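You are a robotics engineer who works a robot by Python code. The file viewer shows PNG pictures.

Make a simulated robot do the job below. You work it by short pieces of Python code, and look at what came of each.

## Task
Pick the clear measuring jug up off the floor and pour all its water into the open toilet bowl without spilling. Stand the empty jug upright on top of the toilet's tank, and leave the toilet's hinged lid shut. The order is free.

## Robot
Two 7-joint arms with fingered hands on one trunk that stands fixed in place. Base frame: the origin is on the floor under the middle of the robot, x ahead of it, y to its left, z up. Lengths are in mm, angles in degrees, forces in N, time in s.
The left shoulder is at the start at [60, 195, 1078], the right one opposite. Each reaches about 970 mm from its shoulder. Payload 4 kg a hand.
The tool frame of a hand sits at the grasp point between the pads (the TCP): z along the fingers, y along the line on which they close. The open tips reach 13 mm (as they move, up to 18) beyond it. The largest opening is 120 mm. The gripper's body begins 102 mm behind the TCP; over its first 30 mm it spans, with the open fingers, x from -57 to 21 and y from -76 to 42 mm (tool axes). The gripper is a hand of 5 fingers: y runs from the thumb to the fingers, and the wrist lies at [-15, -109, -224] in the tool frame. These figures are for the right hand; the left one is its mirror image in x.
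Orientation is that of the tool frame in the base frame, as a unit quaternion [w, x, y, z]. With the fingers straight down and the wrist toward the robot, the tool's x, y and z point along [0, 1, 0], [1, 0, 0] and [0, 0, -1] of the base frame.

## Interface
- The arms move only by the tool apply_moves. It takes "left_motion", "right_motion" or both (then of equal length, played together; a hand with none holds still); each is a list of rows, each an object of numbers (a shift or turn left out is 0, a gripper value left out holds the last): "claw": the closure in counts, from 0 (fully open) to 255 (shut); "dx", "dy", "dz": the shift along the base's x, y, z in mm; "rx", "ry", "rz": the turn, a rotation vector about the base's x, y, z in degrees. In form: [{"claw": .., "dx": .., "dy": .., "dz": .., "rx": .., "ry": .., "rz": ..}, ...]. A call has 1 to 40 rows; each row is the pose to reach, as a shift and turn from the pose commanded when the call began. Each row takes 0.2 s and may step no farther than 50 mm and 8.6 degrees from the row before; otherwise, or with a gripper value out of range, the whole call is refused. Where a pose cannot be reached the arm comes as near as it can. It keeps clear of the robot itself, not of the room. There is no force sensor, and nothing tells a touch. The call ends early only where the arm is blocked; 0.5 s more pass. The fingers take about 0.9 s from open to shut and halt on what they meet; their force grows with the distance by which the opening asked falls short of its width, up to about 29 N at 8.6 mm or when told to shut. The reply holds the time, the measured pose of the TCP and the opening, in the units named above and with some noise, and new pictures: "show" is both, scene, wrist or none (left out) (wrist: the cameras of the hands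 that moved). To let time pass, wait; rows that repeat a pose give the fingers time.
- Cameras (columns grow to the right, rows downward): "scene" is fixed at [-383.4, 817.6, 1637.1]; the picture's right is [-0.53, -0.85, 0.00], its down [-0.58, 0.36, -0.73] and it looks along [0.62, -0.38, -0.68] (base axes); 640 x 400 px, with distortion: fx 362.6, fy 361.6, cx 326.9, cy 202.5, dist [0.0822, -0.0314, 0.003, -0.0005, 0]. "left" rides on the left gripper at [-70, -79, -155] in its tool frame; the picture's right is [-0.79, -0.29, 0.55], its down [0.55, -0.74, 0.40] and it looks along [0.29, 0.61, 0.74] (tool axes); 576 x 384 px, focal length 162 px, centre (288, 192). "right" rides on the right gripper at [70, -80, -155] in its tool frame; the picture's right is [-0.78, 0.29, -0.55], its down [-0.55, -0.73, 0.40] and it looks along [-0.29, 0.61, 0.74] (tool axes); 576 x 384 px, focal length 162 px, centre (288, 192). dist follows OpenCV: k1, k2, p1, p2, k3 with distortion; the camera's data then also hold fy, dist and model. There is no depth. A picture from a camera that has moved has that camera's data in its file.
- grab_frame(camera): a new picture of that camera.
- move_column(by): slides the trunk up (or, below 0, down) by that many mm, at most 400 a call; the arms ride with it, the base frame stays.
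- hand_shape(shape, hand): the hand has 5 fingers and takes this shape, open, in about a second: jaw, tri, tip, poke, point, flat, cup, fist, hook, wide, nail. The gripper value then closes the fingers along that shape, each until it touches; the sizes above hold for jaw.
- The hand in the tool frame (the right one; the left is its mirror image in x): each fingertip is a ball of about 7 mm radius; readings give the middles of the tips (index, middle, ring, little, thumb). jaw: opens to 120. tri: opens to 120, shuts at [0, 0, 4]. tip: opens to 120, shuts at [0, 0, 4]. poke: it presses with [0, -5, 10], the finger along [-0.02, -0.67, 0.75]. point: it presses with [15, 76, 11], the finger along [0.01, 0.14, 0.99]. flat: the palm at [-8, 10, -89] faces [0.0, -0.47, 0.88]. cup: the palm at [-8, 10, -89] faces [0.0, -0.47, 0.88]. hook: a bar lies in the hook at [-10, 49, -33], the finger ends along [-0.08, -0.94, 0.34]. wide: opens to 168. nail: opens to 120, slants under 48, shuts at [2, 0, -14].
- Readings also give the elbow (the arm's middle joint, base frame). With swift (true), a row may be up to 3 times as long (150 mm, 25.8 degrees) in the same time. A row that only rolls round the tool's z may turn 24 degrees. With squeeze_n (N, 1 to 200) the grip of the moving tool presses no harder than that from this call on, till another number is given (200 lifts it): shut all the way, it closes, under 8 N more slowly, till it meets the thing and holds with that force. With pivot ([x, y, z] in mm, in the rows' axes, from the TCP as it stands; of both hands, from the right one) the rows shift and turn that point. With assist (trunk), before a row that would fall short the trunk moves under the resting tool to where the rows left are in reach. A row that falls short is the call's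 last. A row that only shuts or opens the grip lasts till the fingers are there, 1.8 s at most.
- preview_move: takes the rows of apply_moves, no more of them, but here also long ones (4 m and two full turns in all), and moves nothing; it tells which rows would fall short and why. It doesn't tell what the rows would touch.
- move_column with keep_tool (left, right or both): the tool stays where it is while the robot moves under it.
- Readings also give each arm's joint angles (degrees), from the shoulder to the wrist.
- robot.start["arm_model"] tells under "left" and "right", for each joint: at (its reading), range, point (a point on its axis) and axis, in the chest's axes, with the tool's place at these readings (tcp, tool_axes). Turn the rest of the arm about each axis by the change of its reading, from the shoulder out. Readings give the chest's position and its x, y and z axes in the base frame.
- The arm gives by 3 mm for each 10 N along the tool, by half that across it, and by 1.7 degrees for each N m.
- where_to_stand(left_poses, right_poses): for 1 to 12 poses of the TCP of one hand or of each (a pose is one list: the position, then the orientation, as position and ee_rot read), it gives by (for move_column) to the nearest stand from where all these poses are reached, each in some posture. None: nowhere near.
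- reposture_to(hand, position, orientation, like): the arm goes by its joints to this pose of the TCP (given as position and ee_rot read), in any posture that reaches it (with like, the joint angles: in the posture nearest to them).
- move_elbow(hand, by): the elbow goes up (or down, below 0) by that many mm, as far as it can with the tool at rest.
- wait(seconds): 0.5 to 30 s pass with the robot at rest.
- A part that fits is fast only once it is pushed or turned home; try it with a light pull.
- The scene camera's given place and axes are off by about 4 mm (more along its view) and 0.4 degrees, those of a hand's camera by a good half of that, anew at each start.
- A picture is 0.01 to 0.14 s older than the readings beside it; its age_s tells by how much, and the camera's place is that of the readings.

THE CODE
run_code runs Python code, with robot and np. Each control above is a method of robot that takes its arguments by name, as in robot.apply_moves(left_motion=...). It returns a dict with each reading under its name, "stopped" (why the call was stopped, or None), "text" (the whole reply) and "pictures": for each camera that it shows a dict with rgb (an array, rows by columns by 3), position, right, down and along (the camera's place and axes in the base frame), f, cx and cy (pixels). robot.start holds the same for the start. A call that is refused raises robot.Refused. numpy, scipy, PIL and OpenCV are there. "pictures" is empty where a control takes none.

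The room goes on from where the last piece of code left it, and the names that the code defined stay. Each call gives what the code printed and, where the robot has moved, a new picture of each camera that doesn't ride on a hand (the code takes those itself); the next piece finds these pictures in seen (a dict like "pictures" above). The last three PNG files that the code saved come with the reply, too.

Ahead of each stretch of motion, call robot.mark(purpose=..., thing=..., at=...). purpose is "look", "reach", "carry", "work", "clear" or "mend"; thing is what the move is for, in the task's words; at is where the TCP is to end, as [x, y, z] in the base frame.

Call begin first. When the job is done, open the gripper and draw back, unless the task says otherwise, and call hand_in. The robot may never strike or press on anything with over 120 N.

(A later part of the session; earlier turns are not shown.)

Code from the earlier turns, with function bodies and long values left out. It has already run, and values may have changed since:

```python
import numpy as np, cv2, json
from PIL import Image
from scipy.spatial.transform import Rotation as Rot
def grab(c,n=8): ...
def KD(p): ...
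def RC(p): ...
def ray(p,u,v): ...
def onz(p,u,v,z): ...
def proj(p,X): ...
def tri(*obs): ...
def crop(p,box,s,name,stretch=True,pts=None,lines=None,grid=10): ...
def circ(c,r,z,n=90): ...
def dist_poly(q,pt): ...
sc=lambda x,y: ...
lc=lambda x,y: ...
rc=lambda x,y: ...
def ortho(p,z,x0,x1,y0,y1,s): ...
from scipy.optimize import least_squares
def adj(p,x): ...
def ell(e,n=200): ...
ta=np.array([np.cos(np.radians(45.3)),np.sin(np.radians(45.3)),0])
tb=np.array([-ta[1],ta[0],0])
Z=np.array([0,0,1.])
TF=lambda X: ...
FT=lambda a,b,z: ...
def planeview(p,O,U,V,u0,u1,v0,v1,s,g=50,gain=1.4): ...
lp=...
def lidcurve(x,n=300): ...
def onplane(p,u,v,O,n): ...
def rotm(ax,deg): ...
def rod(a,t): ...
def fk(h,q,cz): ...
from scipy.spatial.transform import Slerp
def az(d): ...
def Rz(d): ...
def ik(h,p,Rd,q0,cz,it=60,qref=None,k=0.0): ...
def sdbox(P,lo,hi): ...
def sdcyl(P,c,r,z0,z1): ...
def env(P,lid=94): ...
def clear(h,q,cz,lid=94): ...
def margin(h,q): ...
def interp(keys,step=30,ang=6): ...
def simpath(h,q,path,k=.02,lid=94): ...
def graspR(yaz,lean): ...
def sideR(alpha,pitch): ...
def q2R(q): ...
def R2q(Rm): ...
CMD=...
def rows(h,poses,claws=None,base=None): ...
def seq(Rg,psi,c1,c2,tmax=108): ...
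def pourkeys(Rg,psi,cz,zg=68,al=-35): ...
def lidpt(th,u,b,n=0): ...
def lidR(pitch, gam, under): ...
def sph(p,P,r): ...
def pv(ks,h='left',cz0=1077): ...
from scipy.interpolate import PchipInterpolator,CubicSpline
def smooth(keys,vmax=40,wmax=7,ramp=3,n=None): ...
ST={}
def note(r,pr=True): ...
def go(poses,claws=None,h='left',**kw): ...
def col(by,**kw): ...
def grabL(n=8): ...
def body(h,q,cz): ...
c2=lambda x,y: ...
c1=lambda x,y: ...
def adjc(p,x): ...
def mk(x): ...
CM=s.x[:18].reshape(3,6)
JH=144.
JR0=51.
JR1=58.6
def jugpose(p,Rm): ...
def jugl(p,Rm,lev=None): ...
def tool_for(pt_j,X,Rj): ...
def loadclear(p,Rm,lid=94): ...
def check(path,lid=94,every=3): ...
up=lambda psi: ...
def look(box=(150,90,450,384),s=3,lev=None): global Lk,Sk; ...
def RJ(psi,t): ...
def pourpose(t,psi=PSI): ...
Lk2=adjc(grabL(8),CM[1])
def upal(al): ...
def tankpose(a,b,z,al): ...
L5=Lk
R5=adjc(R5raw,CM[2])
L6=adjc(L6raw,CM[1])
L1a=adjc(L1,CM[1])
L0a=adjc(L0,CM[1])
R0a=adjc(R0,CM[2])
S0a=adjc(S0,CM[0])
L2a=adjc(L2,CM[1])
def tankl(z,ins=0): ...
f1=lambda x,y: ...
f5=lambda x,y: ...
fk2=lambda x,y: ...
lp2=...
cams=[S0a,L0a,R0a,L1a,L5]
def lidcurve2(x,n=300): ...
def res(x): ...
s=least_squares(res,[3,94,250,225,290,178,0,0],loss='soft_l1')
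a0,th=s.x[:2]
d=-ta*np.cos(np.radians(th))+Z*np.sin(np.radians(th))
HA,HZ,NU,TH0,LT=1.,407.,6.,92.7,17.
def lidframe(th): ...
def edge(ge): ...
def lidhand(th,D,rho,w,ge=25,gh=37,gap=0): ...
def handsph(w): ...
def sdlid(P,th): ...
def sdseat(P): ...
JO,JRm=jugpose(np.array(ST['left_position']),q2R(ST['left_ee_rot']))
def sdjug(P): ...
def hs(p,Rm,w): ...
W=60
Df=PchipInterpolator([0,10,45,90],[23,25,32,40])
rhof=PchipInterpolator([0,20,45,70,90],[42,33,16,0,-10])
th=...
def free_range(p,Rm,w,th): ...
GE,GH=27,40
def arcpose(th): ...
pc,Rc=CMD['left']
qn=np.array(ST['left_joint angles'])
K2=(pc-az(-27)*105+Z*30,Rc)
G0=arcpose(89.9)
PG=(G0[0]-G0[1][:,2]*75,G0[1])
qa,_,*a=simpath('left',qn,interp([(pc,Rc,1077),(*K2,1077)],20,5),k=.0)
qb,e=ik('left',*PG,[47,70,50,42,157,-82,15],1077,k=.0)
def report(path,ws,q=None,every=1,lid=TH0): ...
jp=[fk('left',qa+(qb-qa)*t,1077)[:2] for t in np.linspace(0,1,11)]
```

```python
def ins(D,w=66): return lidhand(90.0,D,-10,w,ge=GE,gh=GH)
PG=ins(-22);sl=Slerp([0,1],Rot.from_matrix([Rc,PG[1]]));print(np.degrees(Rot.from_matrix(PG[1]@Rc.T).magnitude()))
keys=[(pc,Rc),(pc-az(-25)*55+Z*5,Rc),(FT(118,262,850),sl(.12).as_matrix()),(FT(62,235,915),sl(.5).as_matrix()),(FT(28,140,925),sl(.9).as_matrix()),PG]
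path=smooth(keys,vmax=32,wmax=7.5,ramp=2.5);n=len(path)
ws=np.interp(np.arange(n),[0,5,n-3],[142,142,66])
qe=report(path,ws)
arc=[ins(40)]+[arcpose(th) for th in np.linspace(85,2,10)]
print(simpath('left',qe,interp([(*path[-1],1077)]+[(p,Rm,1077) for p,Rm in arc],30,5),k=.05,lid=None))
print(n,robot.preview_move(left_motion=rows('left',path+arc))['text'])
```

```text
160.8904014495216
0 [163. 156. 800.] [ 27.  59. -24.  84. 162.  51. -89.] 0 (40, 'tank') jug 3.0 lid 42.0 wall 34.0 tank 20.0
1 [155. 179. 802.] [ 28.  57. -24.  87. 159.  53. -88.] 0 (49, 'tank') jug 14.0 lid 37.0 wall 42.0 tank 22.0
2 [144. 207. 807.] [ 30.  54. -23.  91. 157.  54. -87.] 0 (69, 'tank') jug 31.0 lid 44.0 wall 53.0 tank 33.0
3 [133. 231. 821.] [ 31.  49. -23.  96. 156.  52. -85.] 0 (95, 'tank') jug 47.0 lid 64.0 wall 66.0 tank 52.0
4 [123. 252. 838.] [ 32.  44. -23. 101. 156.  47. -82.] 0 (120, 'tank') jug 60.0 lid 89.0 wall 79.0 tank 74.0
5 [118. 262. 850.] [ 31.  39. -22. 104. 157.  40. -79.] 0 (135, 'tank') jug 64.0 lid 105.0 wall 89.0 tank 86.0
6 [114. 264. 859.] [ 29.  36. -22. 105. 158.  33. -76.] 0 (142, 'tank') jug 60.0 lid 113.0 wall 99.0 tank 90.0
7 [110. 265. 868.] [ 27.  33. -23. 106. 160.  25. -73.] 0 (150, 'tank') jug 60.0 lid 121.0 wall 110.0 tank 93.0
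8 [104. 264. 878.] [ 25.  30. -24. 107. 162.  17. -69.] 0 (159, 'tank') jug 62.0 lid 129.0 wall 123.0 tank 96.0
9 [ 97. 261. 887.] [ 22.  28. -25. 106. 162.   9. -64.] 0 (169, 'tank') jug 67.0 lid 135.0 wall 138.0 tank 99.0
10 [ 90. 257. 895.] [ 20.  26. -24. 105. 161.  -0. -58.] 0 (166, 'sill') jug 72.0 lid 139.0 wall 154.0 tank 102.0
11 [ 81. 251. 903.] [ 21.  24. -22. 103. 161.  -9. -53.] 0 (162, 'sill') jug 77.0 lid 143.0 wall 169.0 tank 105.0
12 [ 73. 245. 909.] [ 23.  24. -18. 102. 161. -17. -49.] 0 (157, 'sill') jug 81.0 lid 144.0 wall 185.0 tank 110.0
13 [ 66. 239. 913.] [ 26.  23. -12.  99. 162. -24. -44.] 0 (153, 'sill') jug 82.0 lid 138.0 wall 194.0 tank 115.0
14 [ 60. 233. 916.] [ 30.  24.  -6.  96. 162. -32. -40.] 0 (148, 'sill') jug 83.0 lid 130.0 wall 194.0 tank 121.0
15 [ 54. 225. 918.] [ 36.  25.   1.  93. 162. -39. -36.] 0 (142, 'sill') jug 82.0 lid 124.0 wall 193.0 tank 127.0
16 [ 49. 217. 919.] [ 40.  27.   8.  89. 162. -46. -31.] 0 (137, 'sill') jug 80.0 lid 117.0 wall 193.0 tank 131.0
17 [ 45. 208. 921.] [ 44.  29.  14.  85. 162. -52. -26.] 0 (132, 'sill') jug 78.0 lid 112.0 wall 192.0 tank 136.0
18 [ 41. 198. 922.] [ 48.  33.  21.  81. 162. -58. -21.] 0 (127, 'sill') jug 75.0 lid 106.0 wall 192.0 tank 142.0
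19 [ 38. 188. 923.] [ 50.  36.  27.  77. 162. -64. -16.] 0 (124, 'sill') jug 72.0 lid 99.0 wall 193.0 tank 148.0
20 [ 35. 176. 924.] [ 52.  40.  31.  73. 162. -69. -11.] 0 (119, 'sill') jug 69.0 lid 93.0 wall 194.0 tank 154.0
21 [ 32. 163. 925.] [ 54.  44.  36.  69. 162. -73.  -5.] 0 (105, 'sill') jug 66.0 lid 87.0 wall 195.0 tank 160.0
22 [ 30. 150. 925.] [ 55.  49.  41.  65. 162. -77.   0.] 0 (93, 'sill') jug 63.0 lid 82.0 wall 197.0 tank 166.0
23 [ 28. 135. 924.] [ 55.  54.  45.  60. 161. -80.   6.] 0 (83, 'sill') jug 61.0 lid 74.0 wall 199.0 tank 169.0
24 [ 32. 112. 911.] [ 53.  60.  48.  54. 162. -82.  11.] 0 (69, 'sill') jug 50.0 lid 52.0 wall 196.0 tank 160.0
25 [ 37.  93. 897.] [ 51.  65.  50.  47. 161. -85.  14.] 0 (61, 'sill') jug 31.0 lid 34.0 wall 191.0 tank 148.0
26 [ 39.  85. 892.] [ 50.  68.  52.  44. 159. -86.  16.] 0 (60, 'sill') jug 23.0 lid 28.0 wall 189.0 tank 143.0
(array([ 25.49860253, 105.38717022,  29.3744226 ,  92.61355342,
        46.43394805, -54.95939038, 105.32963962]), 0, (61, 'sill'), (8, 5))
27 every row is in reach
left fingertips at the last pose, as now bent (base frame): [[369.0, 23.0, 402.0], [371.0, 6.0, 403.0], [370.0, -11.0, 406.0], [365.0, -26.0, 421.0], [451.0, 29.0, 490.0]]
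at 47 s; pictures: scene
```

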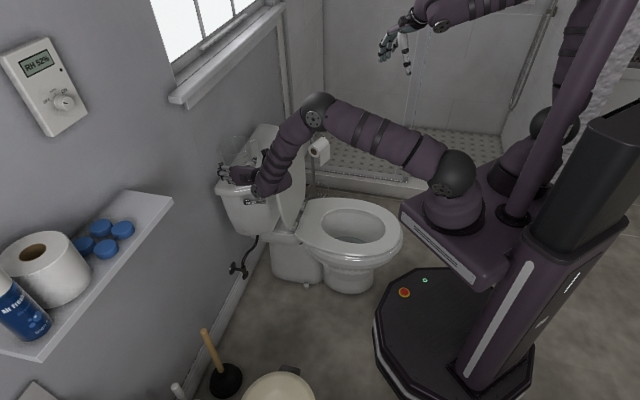

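```python
cl_=lambda w:255*(1-w/168)
path=smooth([(pc,Rc),(pc-az(-25)*55+Z*5,Rc),(FT(120,255,842),sl(.06).as_matrix())],vmax=30,wmax=7.5,ramp=2)
report(path,[144]*len(path))
robot.mark(purpose='clear',thing='empty jug',at=[float(x) for x in path[-1][0]])
r=go([(pc,Rc)]+path,claws=[cl_(144)]*(len(path)+1))
Lk=adjc(grabL(8),CM[1]);Sk=adjc(grab('scene',6),CM[0]);Rk=adjc(grab('right',6),CM[2])
jl=[JO+l@JRm.T for l in[circ((0,0),JR0,0),circ((0,0),JR1,JH),np.array([[58,0,JH],[73.5,0,JH]]),np.array([[-58,0,128],[-93,0,128],[-93,0,30]])]]
crop(Lk,(180,100,500,384),3,'a.png',lines=jl,grid=20);crop(Rk,(0,0,260,200),4,'b.png',lines=jl,grid=20);crop(Sk,(190,110,320,220),7,'c.png',lines=jl,grid=20)
```

```text
0 [164. 156. 800.] [ 27.  59. -24.  84. 162.  51. -89.] 0 (40, 'tank') jug 3.0 lid 41.0 wall 33.0 tank 20.0
1 [157. 176. 802.] [ 28.  58. -23.  86. 160.  53. -88.] 0 (48, 'tank') jug 13.0 lid 36.0 wall 40.0 tank 22.0
2 [149. 197. 805.] [ 30.  56. -23.  89. 158.  54. -88.] 0 (61, 'tank') jug 27.0 lid 38.0 wall 48.0 tank 27.0
3 [140. 217. 811.] [ 31.  53. -23.  93. 156.  54. -87.] 0 (79, 'tank') jug 39.0 lid 50.0 wall 57.0 tank 40.0
4 [131. 235. 823.] [ 32.  49. -23.  97. 155.  53. -86.] 0 (99, 'tank') jug 51.0 lid 67.0 wall 67.0 tank 56.0
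5 [123. 249. 836.] [ 32.  45. -23. 100. 155.  50. -84.] 0 (118, 'tank') jug 63.0 lid 85.0 wall 76.0 tank 73.0
6 [120. 255. 842.] [ 32.  43. -23. 101. 154.  49. -84.] 0 (125, 'tank') jug 67.0 lid 92.0 wall 80.0 tank 81.0
stopped None | {'time_s': 50.3, 'left_position': [637.2, 554.1, 842.5], 'left_ee_rot': [0.567, 0.027, 0.817, -0.106], 'left_grip_width': 144.3, 'left_shape': 'wide', 'left_fingertips': [[-5.7, 78.8, -2.8], [11.3, 79.8, -2.8], [27.8, 81.0, -7.4], [43.9, 77.4, -23.3], [-0.7, -78.0, -5.4]], 'left_joint angles': [29.5, 43.3, -26.4, 102.4, 154.0, 50.4, -81.1], 'left_elbow': [282.2, 410.7, 1248.2], 'right_position': [528.5, -6.5, 1134.9], 'chest position': [1.7, 1.8, 1077.0]}
at 50 s; pictures: scene, a.png, b.png, c.png
```

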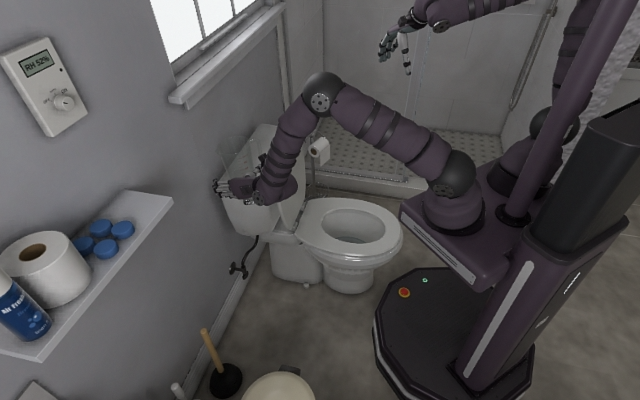

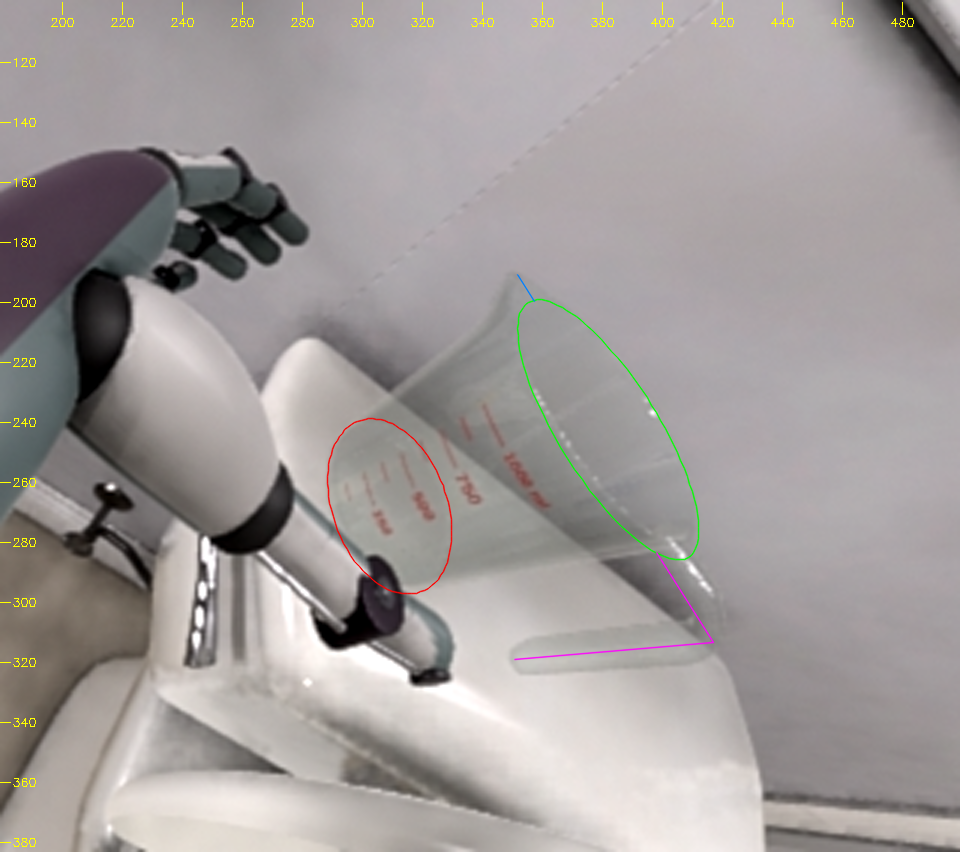

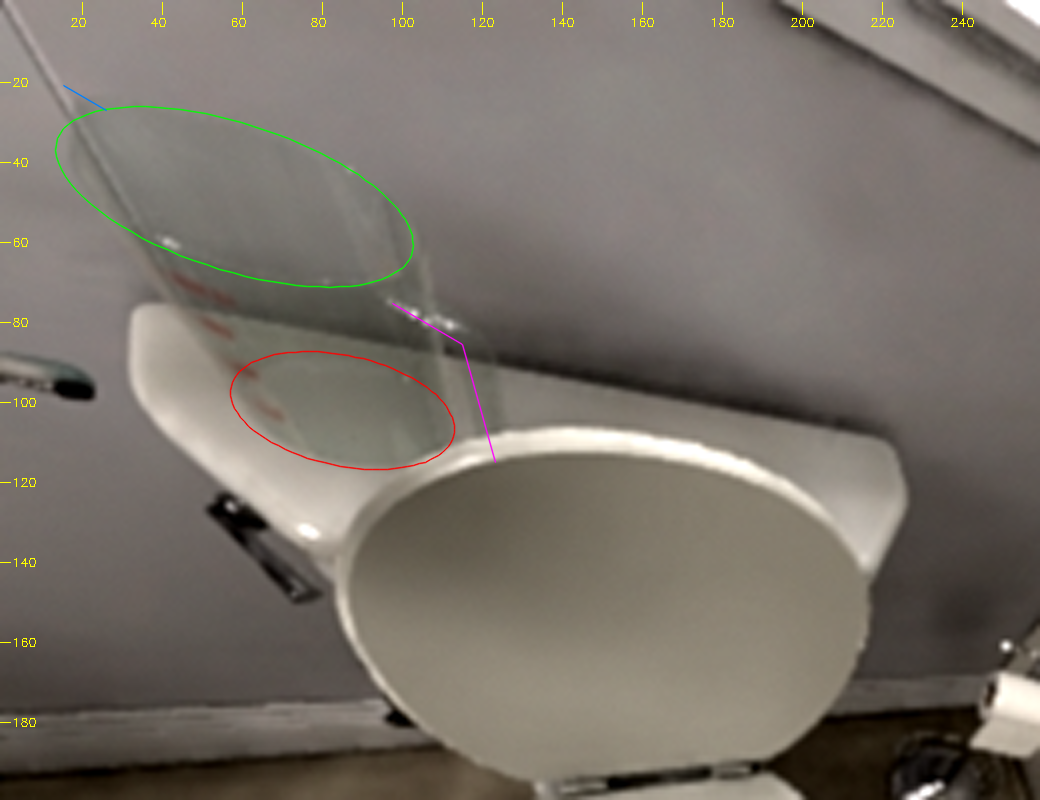

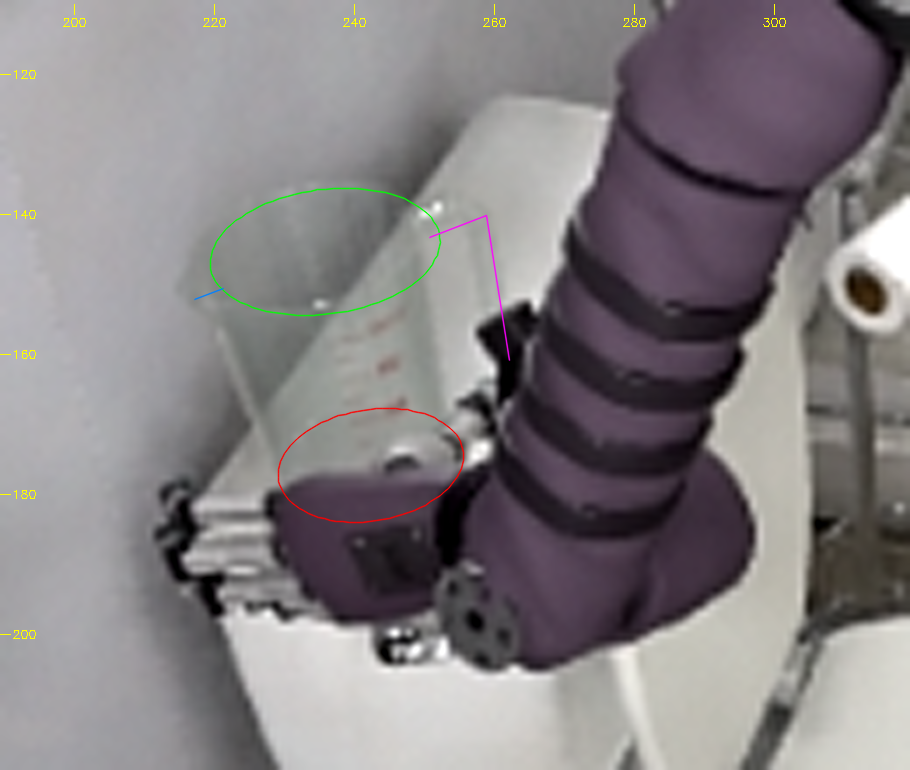

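```python
L9=Lk
keys=[CMD['left'],(FT(66,238,912),sl(.48).as_matrix()),(FT(28,145,925),sl(.89).as_matrix()),PG]
path=smooth(keys,vmax=32,wmax=7.6,ramp=2.5);n=len(path)
ws=np.interp(np.arange(n),[0,n-4],[144,66])
qe=report(path,ws,every=2)
t=robot.preview_move(left_motion=rows('left',path+arc))['text'];print(n,t[:200])
if t.startswith('every row'):
    robot.mark(purpose='reach',thing="toilet's lid",at=[float(x) for x in ins(40)[0]])
    r=go(path,claws=[cl_(w) for w in ws])
    def lidl(th): 
        uh,nh=lidframe(th);t=np.linspace(-2.3,2.3,80);u=254+np.where(np.cos(t)>0,226,326)*np.cos(t);b=-5+175.5*np.sin(t)
        return [FT(HA,0,HZ)+u[:,None]*uh+b[:,None]*tb+n_*nh for n_ in(NU,NU+LT)]
    def look2(th,box=(130,60,490,384)):
        global Lk,Sk,Rk
        Lk=adjc(grabL(8),CM[1]);Sk=adjc(grab('scene',6),CM[0]);Rk=adjc(grab('right',6),CM[2])
        p=np.array(ST['left_position'])
        crop(Lk,box,3,'a.png',lines=lidl(th),grid=20)
        u,v=proj(Rk,p)[0].astype(int);u=int(np.clip(u,110,466));v=int(np.clip(v,90,294));crop(Rk,(u-110,v-90,u+110,v+90),4.5,'b.png',lines=lidl(th),grid=20)
        u,v=proj(Sk,p)[0].astype(int);crop(Sk,(max(u-70,0),max(v-60,0),u+70,min(v+60,400)),7,'c.png',grid=20)
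    look2(TH0)
```

```text
0 [118. 256. 845.] [ 29.  43. -26. 103. 155.  48. -80.] 0 (128, 'tank') jug 68.0 lid 95.0 wall 83.0 tank 82.0
2 [107. 258. 863.] [ 26.  36. -26. 107. 159.  35. -76.] 0 (142, 'tank') jug 65.0 lid 109.0 wall 106.0 tank 89.0
4 [ 95. 256. 882.] [ 21.  30. -27. 109. 162.  20. -69.] 0 (160, 'tank') jug 68.0 lid 123.0 wall 132.0 tank 96.0
6 [ 83. 251. 897.] [ 17.  26. -28. 107. 161.   2. -57.] 0 (174, 'sill') jug 74.0 lid 134.0 wall 159.0 tank 102.0
8 [ 73. 244. 908.] [ 22.  24. -19. 102. 161. -15. -49.] 0 (160, 'sill') jug 79.0 lid 141.0 wall 185.0 tank 109.0
10 [ 63. 234. 914.] [ 30.  24.  -7.  96. 162. -31. -41.] 0 (146, 'sill') jug 80.0 lid 131.0 wall 192.0 tank 120.0
12 [ 53. 220. 918.] [ 40.  27.   8.  89. 162. -45. -32.] 0 (134, 'sill') jug 78.0 lid 118.0 wall 190.0 tank 130.0
14 [ 44. 201. 921.] [ 47.  33.  20.  81. 162. -58. -22.] 0 (125, 'sill') jug 73.0 lid 107.0 wall 191.0 tank 141.0
16 [ 36. 179. 924.] [ 53.  40.  32.  73. 162. -69. -11.] 0 (118, 'sill') jug 68.0 lid 94.0 wall 194.0 tank 154.0
18 [ 30. 152. 925.] [ 55.  48.  41.  65. 162. -77.  -0.] 0 (94, 'sill') jug 64.0 lid 83.0 wall 199.0 tank 166.0
20 [ 32. 113. 910.] [ 53.  60.  48.  54. 162. -82.  10.] 0 (69, 'sill') jug 49.0 lid 52.0 wall 196.0 tank 158.0
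22 [ 39.  85. 892.] [ 50.  68.  52.  44. 159. -86.  16.] 0 (60, 'sill') jug 23.0 lid 28.0 wall 189.0 tank 143.0
23 every row is in reach
left fingertips at the last pose, as now bent (base frame): [[354.0, 21.0, 396.0], [355.0, 4.0, 396.0], [353.0, -13.0, 399.0], [345.0, -29.0, 411.0], [459.0, 29.0, 514.0]]
stopped None | {'time_s': 55.5, 'left_position': [702.0, 376.4, 892.9], 'left_ee_rot': [0.055, 0.876, -0.329, 0.347], 'left_grip_width': 67.8, 'left_shape': 'wide', 'left_fingertips': [[-5.6, 40.5, 5.0], [11.1, 40.3, 5.4], [28.5, 40.4, 0.5], [41.9, 43.5, -14.5], [0.3, -41.3, 3.2]], 'left_joint angles': [50.1, 66.1, 49.2, 46.6, 162.9, -84.5, 14.3], 'left_elbow': [295.1, 461.6, 1110.6], 'right_position': [528.5, -6.6, 1134.9], 'chest position': [1.4, 1.7, 1078.2]}
at 56 s; pictures: scene, a.png, b.png, c.png
```

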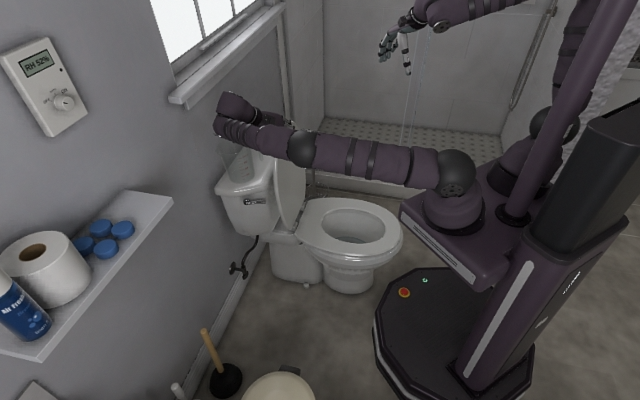

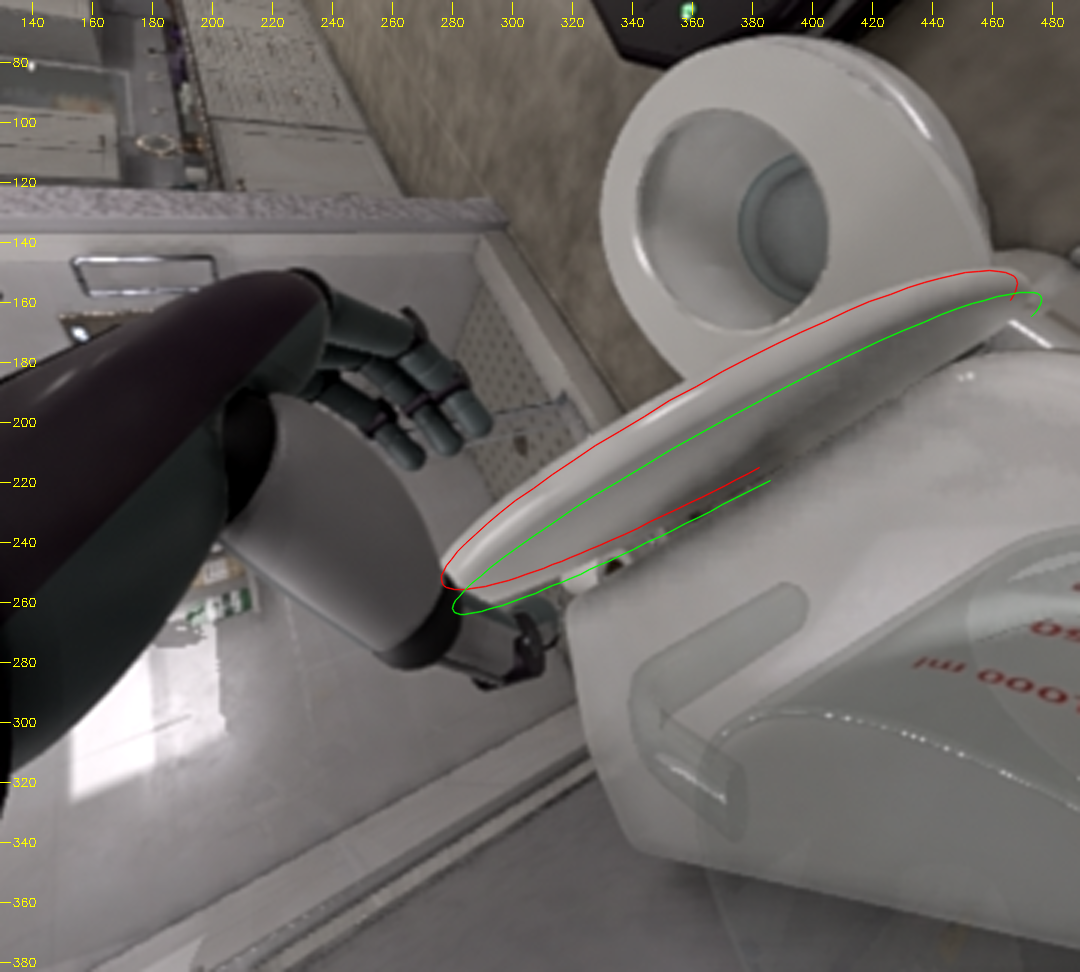

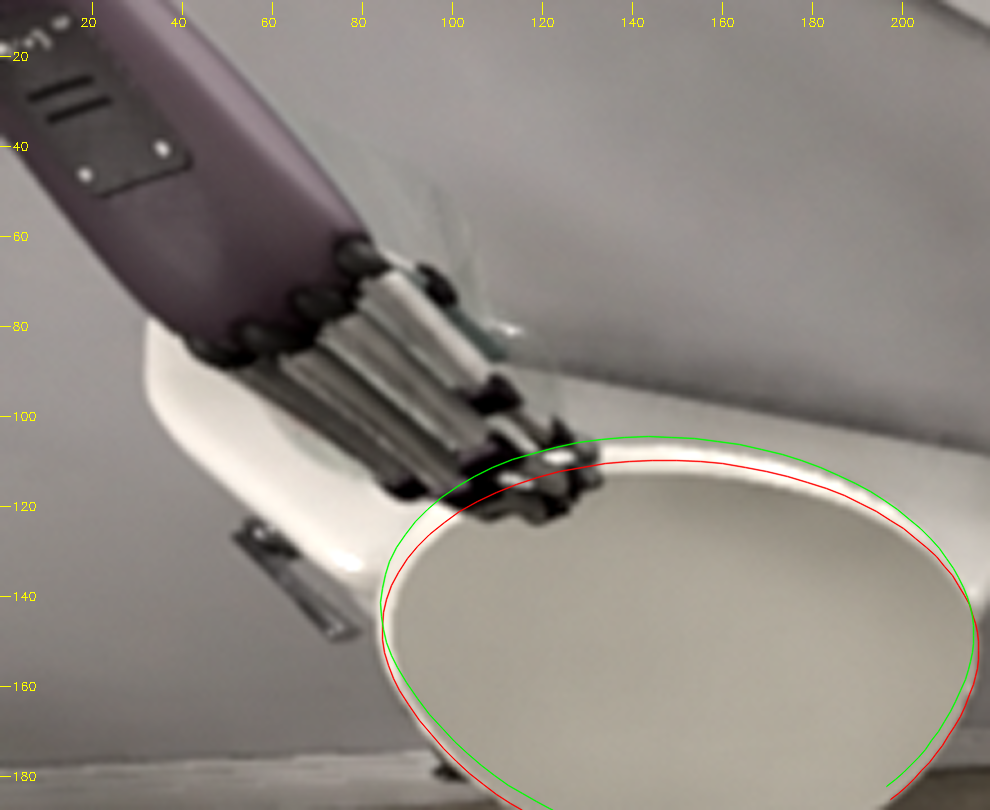

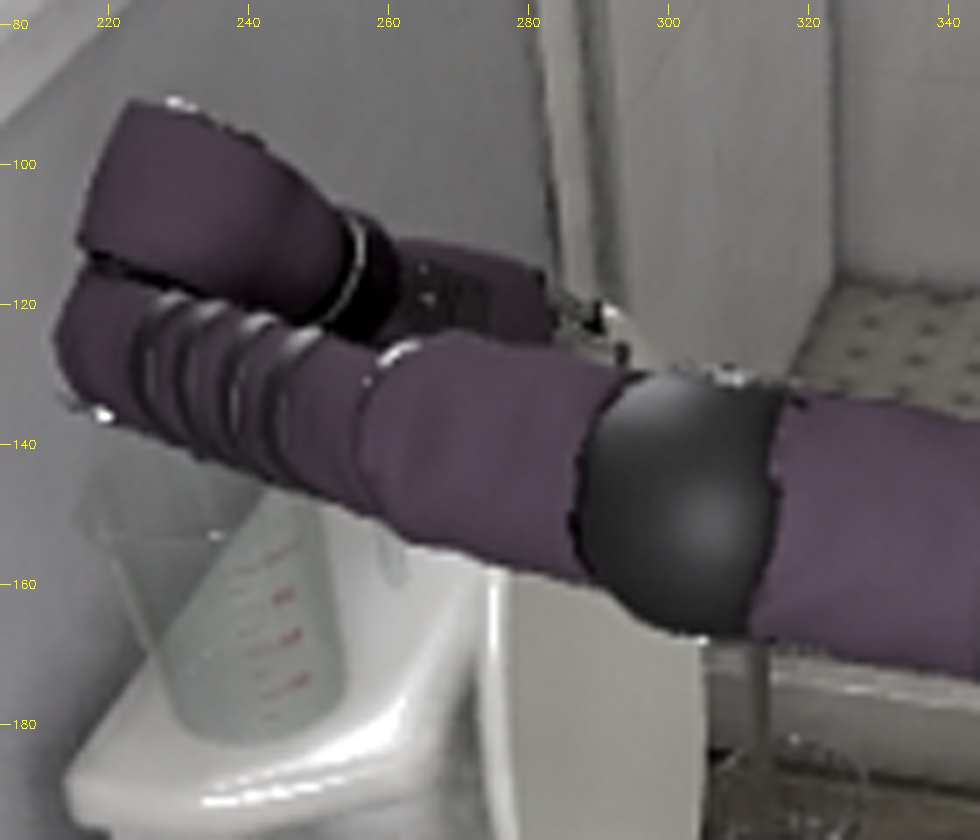

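```python
pl,Rl=np.array(ST['left_position']),q2R(ST['left_ee_rot'])
Image.fromarray(np.hstack([planeview(Lk,pl+Rl[:,0]*x,Rl[:,1],-Rl[:,2],-100,110,-40,140,.3,g=10,gain=2.2) for x in(-4,-10)])).save('a.png')
for D in(-22,0,20,40):
    p,Rm=ins(D);P,r_,nf=hs(p,Rm,66)
    ex=np.array([[0,-50,-20,12],[0,-41,4,8],[-70,-79,-160,22],[15,-67,-168,42],[0,-55,-110,22]],float);E=p+ex[:,:3]@Rm.T
    print(D,TF(E).round().tolist(),(sdjug(E)-ex[:,3]).round(),(sdlid(E,TH0)-ex[:,3]).round(),(sdlid(P[:nf],TH0)-r_[:nf]).min().round())
```

```text
-22 [[84.0, 103.0, 914.0], [80.0, 87.0, 894.0], [89.0, 249.0, 978.0], [76.0, 187.0, 1037.0], [74.0, 161.0, 982.0]] [ 37.  22.  97. 120.  86.] [ 59.  41. 182. 166. 128.] 28.0
0 [[84.0, 93.0, 894.0], [80.0, 77.0, 875.0], [89.0, 239.0, 959.0], [76.0, 177.0, 1018.0], [74.0, 151.0, 963.0]] [ 17.  10.  77. 100.  67.] [ 42.  29. 162. 145. 107.] 21.0
20 [[84.0, 84.0, 876.0], [80.0, 68.0, 857.0], [89.0, 230.0, 941.0], [76.0, 168.0, 1000.0], [74.0, 142.0, 945.0]] [ 2. 13. 59. 82. 51.] [ 31.  26. 145. 126.  88.] 21.0
40 [[84.0, 75.0, 859.0], [80.0, 59.0, 839.0], [89.0, 221.0, 923.0], [76.0, 159.0, 982.0], [74.0, 133.0, 927.0]] [ 1. 19. 42. 65. 37.] [ 27.  27. 127. 107.  69.] 20.0
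at 56 s; pictures: a.png
```

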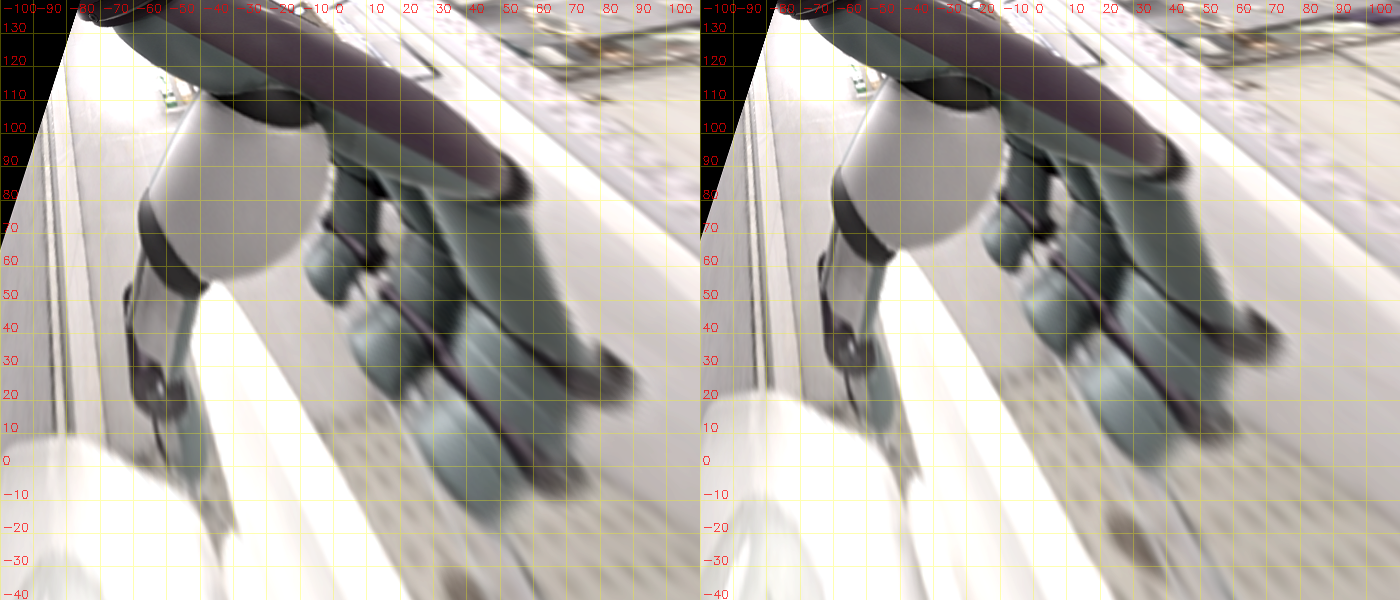

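```python
def ins(D,w=66): return lidhand(88.2,D,-10,w,ge=GE,gh=GH)
path=smooth([CMD['left'],ins(0),ins(40)],vmax=20,ramp=2)
ex=np.array([[0,-54,-27,11],[0,-41,4,8],[0,-46,-65,13],[-70,-79,-160,22]],float)
for p,Rm in path:
    E=p+ex[:,:3]@Rm.T;print((sdjug(E)-ex[:,3]).round(),(sdlid(E,TH0)-ex[:,3]).round())
W=58
ths=[87.6,86.5,85,83,80.5,78,75.5,73.5,72.3]
pull=[lidhand(th,float(Df(th)),float(rhof(th)),w,ge=GE,gh=GH) for th,w in zip(ths,[64,61,58]+[58]*6)]
t=robot.preview_move(left_motion=rows('left',path+pull+[arcpose(th) for th in np.linspace(65,2,10)]))['text'];print(t[:150])
if t.startswith('every row'):
    r=go(path)
    robot.mark(purpose='work',thing="shut the toilet's lid",at=[float(x) for x in arcpose(2)[0]])
    r=go(pull,claws=[cl_(w) for w in [63,60,58]+[58]*6])
    look2(72.3)
```

```text
[40. 22. 63. 95.] [ 63.  36.  88. 178.]
[37. 23. 62. 90.] [ 50.  23.  77. 167.]
[29. 26. 60. 82.] [ 36.  11.  63. 154.]
[21. 29. 54. 70.] [ 24.   9.  49. 141.]
[15. 29. 43. 58.] [ 18.  12.  36. 129.]
[13. 29. 38. 53.] [ 17.  14.  32. 125.]
every row is in reach
left fingertips at the last pose, as now bent (base frame): [[386.0, 25.0, 418.0], [387.0, 8.0, 419.0], [384.0, -9.0, 422.0], [3
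stopped None | {'time_s': 57.2, 'left_position': [713.3, 346.0, 839.3], 'left_ee_rot': [0.041, 0.873, -0.333, 0.354], 'left_grip_width': 67.8, 'left_shape': 'wide', 'left_fingertips': [[-5.6, 40.5, 5.0], [11.1, 40.3, 5.4], [28.5, 40.4, 0.5], [41.9, 43.5, -14.5], [0.3, -41.3, 3.2]], 'left_joint angles': [52.8, 77.5, 66.8, 47.4, 141.5, -81.3, 19.7], 'left_elbow': [297.6, 457.4, 1051.0], 'right_position': [528.4, -6.5, 1134.5], 'chest position': [2.2, 1.3, 1081.2]}
stopped None | {'time_s': 59.6, 'left_position': [627.9, 258.4, 826.0], 'left_ee_rot': [-0.012, 0.839, -0.397, 0.373], 'left_grip_width': 57.1, 'left_shape': 'wide', 'left_fingertips': [[-5.6, 34.1, 4.7], [11.2, 35.9, 5.2], [28.5, 37.0, -0.1], [42.1, 39.9, -15.1], [-0.5, -36.6, 4.1]], 'left_joint angles': [65.8, 71.2, 68.3, 85.6, 131.3, -61.6, 29.8], 'left_elbow': [230.8, 503.6, 1076.8], 'right_position': [528.5, -6.5, 1134.9], 'chest position': [1.9, 1.2, 1081.1]}
at 60 s; pictures: scene, a.png, b.png, c.png
```

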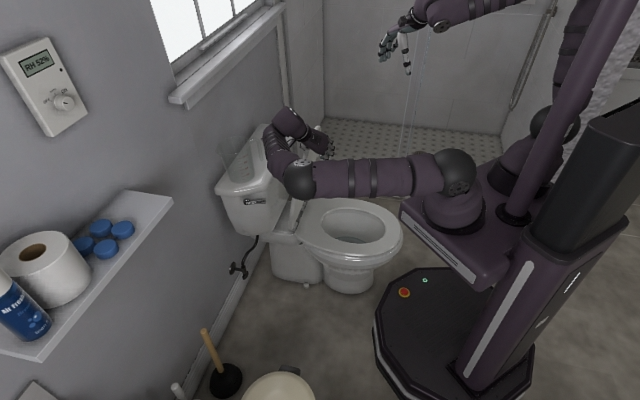

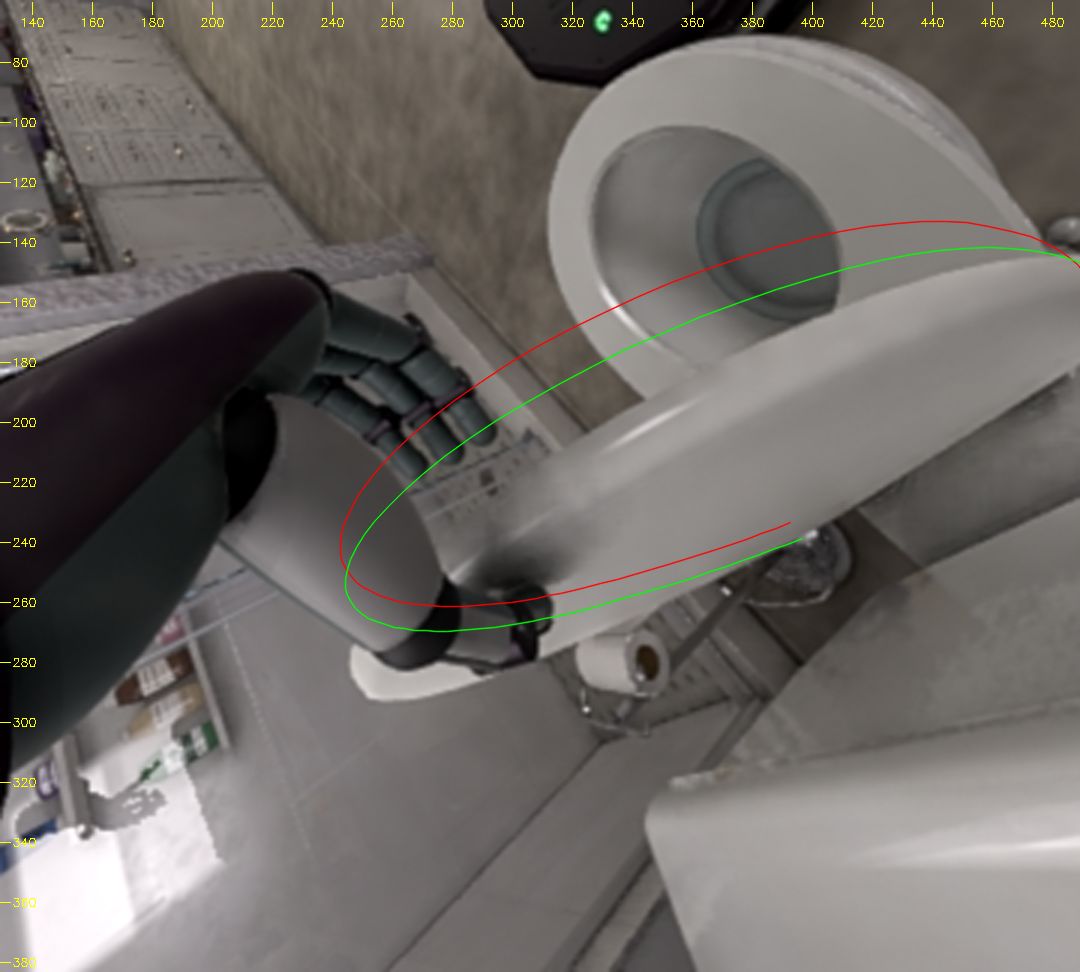

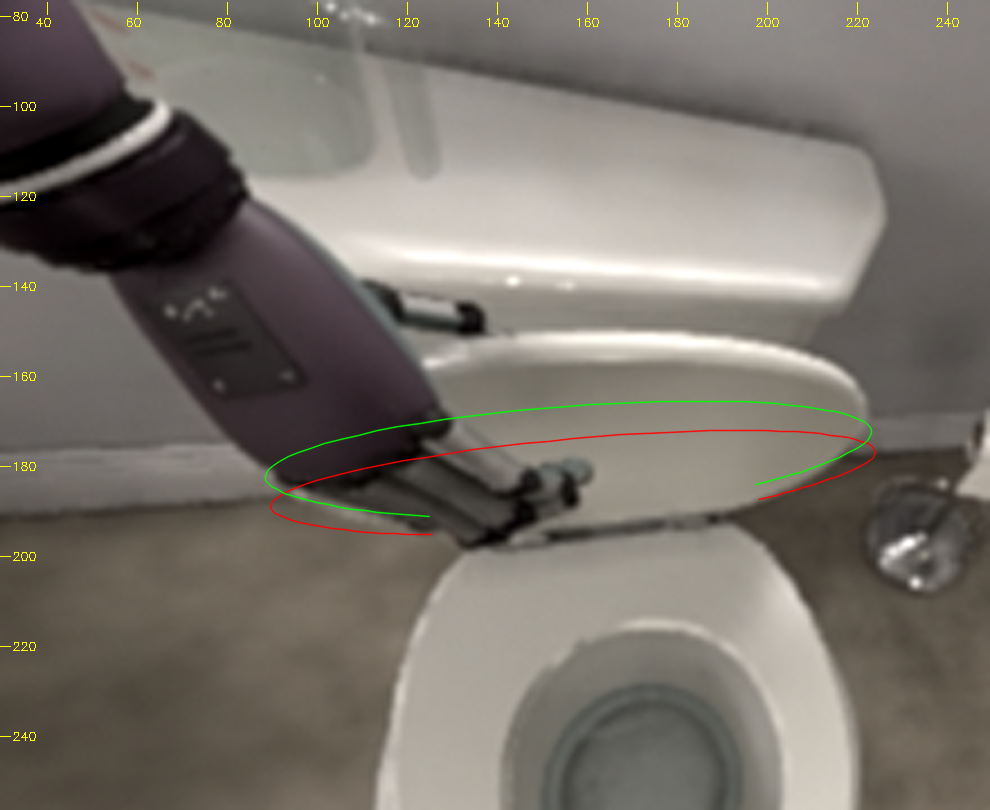

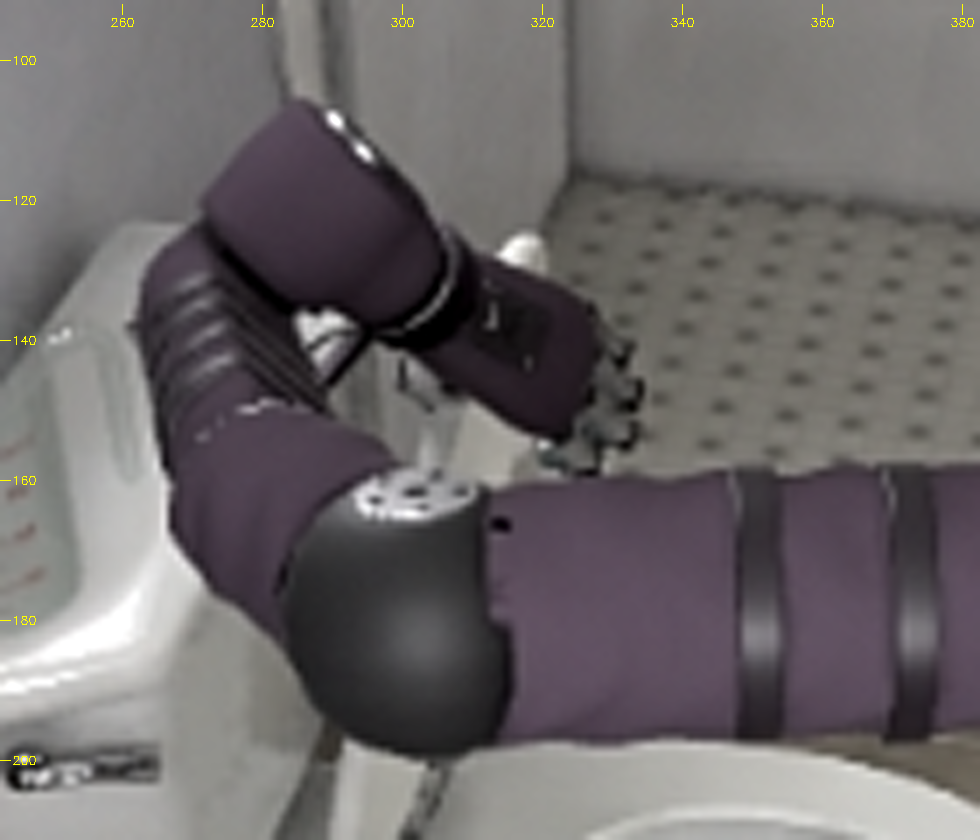

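```python
n=26;i=np.arange(n)+.5;w_=np.sin(np.minimum(1,np.minimum(i/3,(n-i)/6))*np.pi/2);ths=72.3-np.cumsum(w_)/w_.sum()*(72.3-3.0)
path=[arcpose(th) for th in ths]
q=np.array(ST['left_joint angles']);print(simpath('left',q,[(p,Rm,1081) for p,Rm in path],k=.05,lid=None))
P,r_,nf=hs(*path[-1],58);print('seat',(sdseat(P)-r_).min())
t=robot.preview_move(left_motion=rows('left',path))['text'];print(t)
if t.startswith('every row'):
    r=go(path);look2(4.4)
```

```text
(array([ 25.51989049, 104.55670276,  29.16246386,  93.2815505 ,
        46.99142712, -54.03933489, 105.4442353 ]), 0, (94, 'bowl'), (13, 2))
seat 14.153935135150334
every row is in reach
left fingertips at the last pose, as now bent (base frame): [[389.0, 26.0, 429.0], [390.0, 9.0, 429.0], [388.0, -9.0, 433.0], [376.0, -24.0, 441.0], [438.0, 26.0, 483.0]]
stopped None | {'time_s': 65.3, 'left_position': [412.0, 20.4, 459.5], 'left_ee_rot': [-0.284, 0.682, -0.612, 0.282], 'left_grip_width': 58.3, 'left_shape': 'wide', 'left_fingertips': [[-5.3, 36.2, 5.0], [10.2, 35.4, 4.6], [27.2, 37.0, -0.8], [43.0, 39.2, -15.7], [-0.5, -36.6, 4.1]], 'left_joint angles': [24.6, 103.7, 28.8, 94.7, 46.5, -54.3, 107.4], 'left_elbow': [375.5, 271.4, 926.6], 'right_position': [528.2, -7.2, 1135.8], 'chest position': [1.7, -0.4, 1077.0]}
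at 65 s; pictures: scene, a.png, b.png, c.png
```

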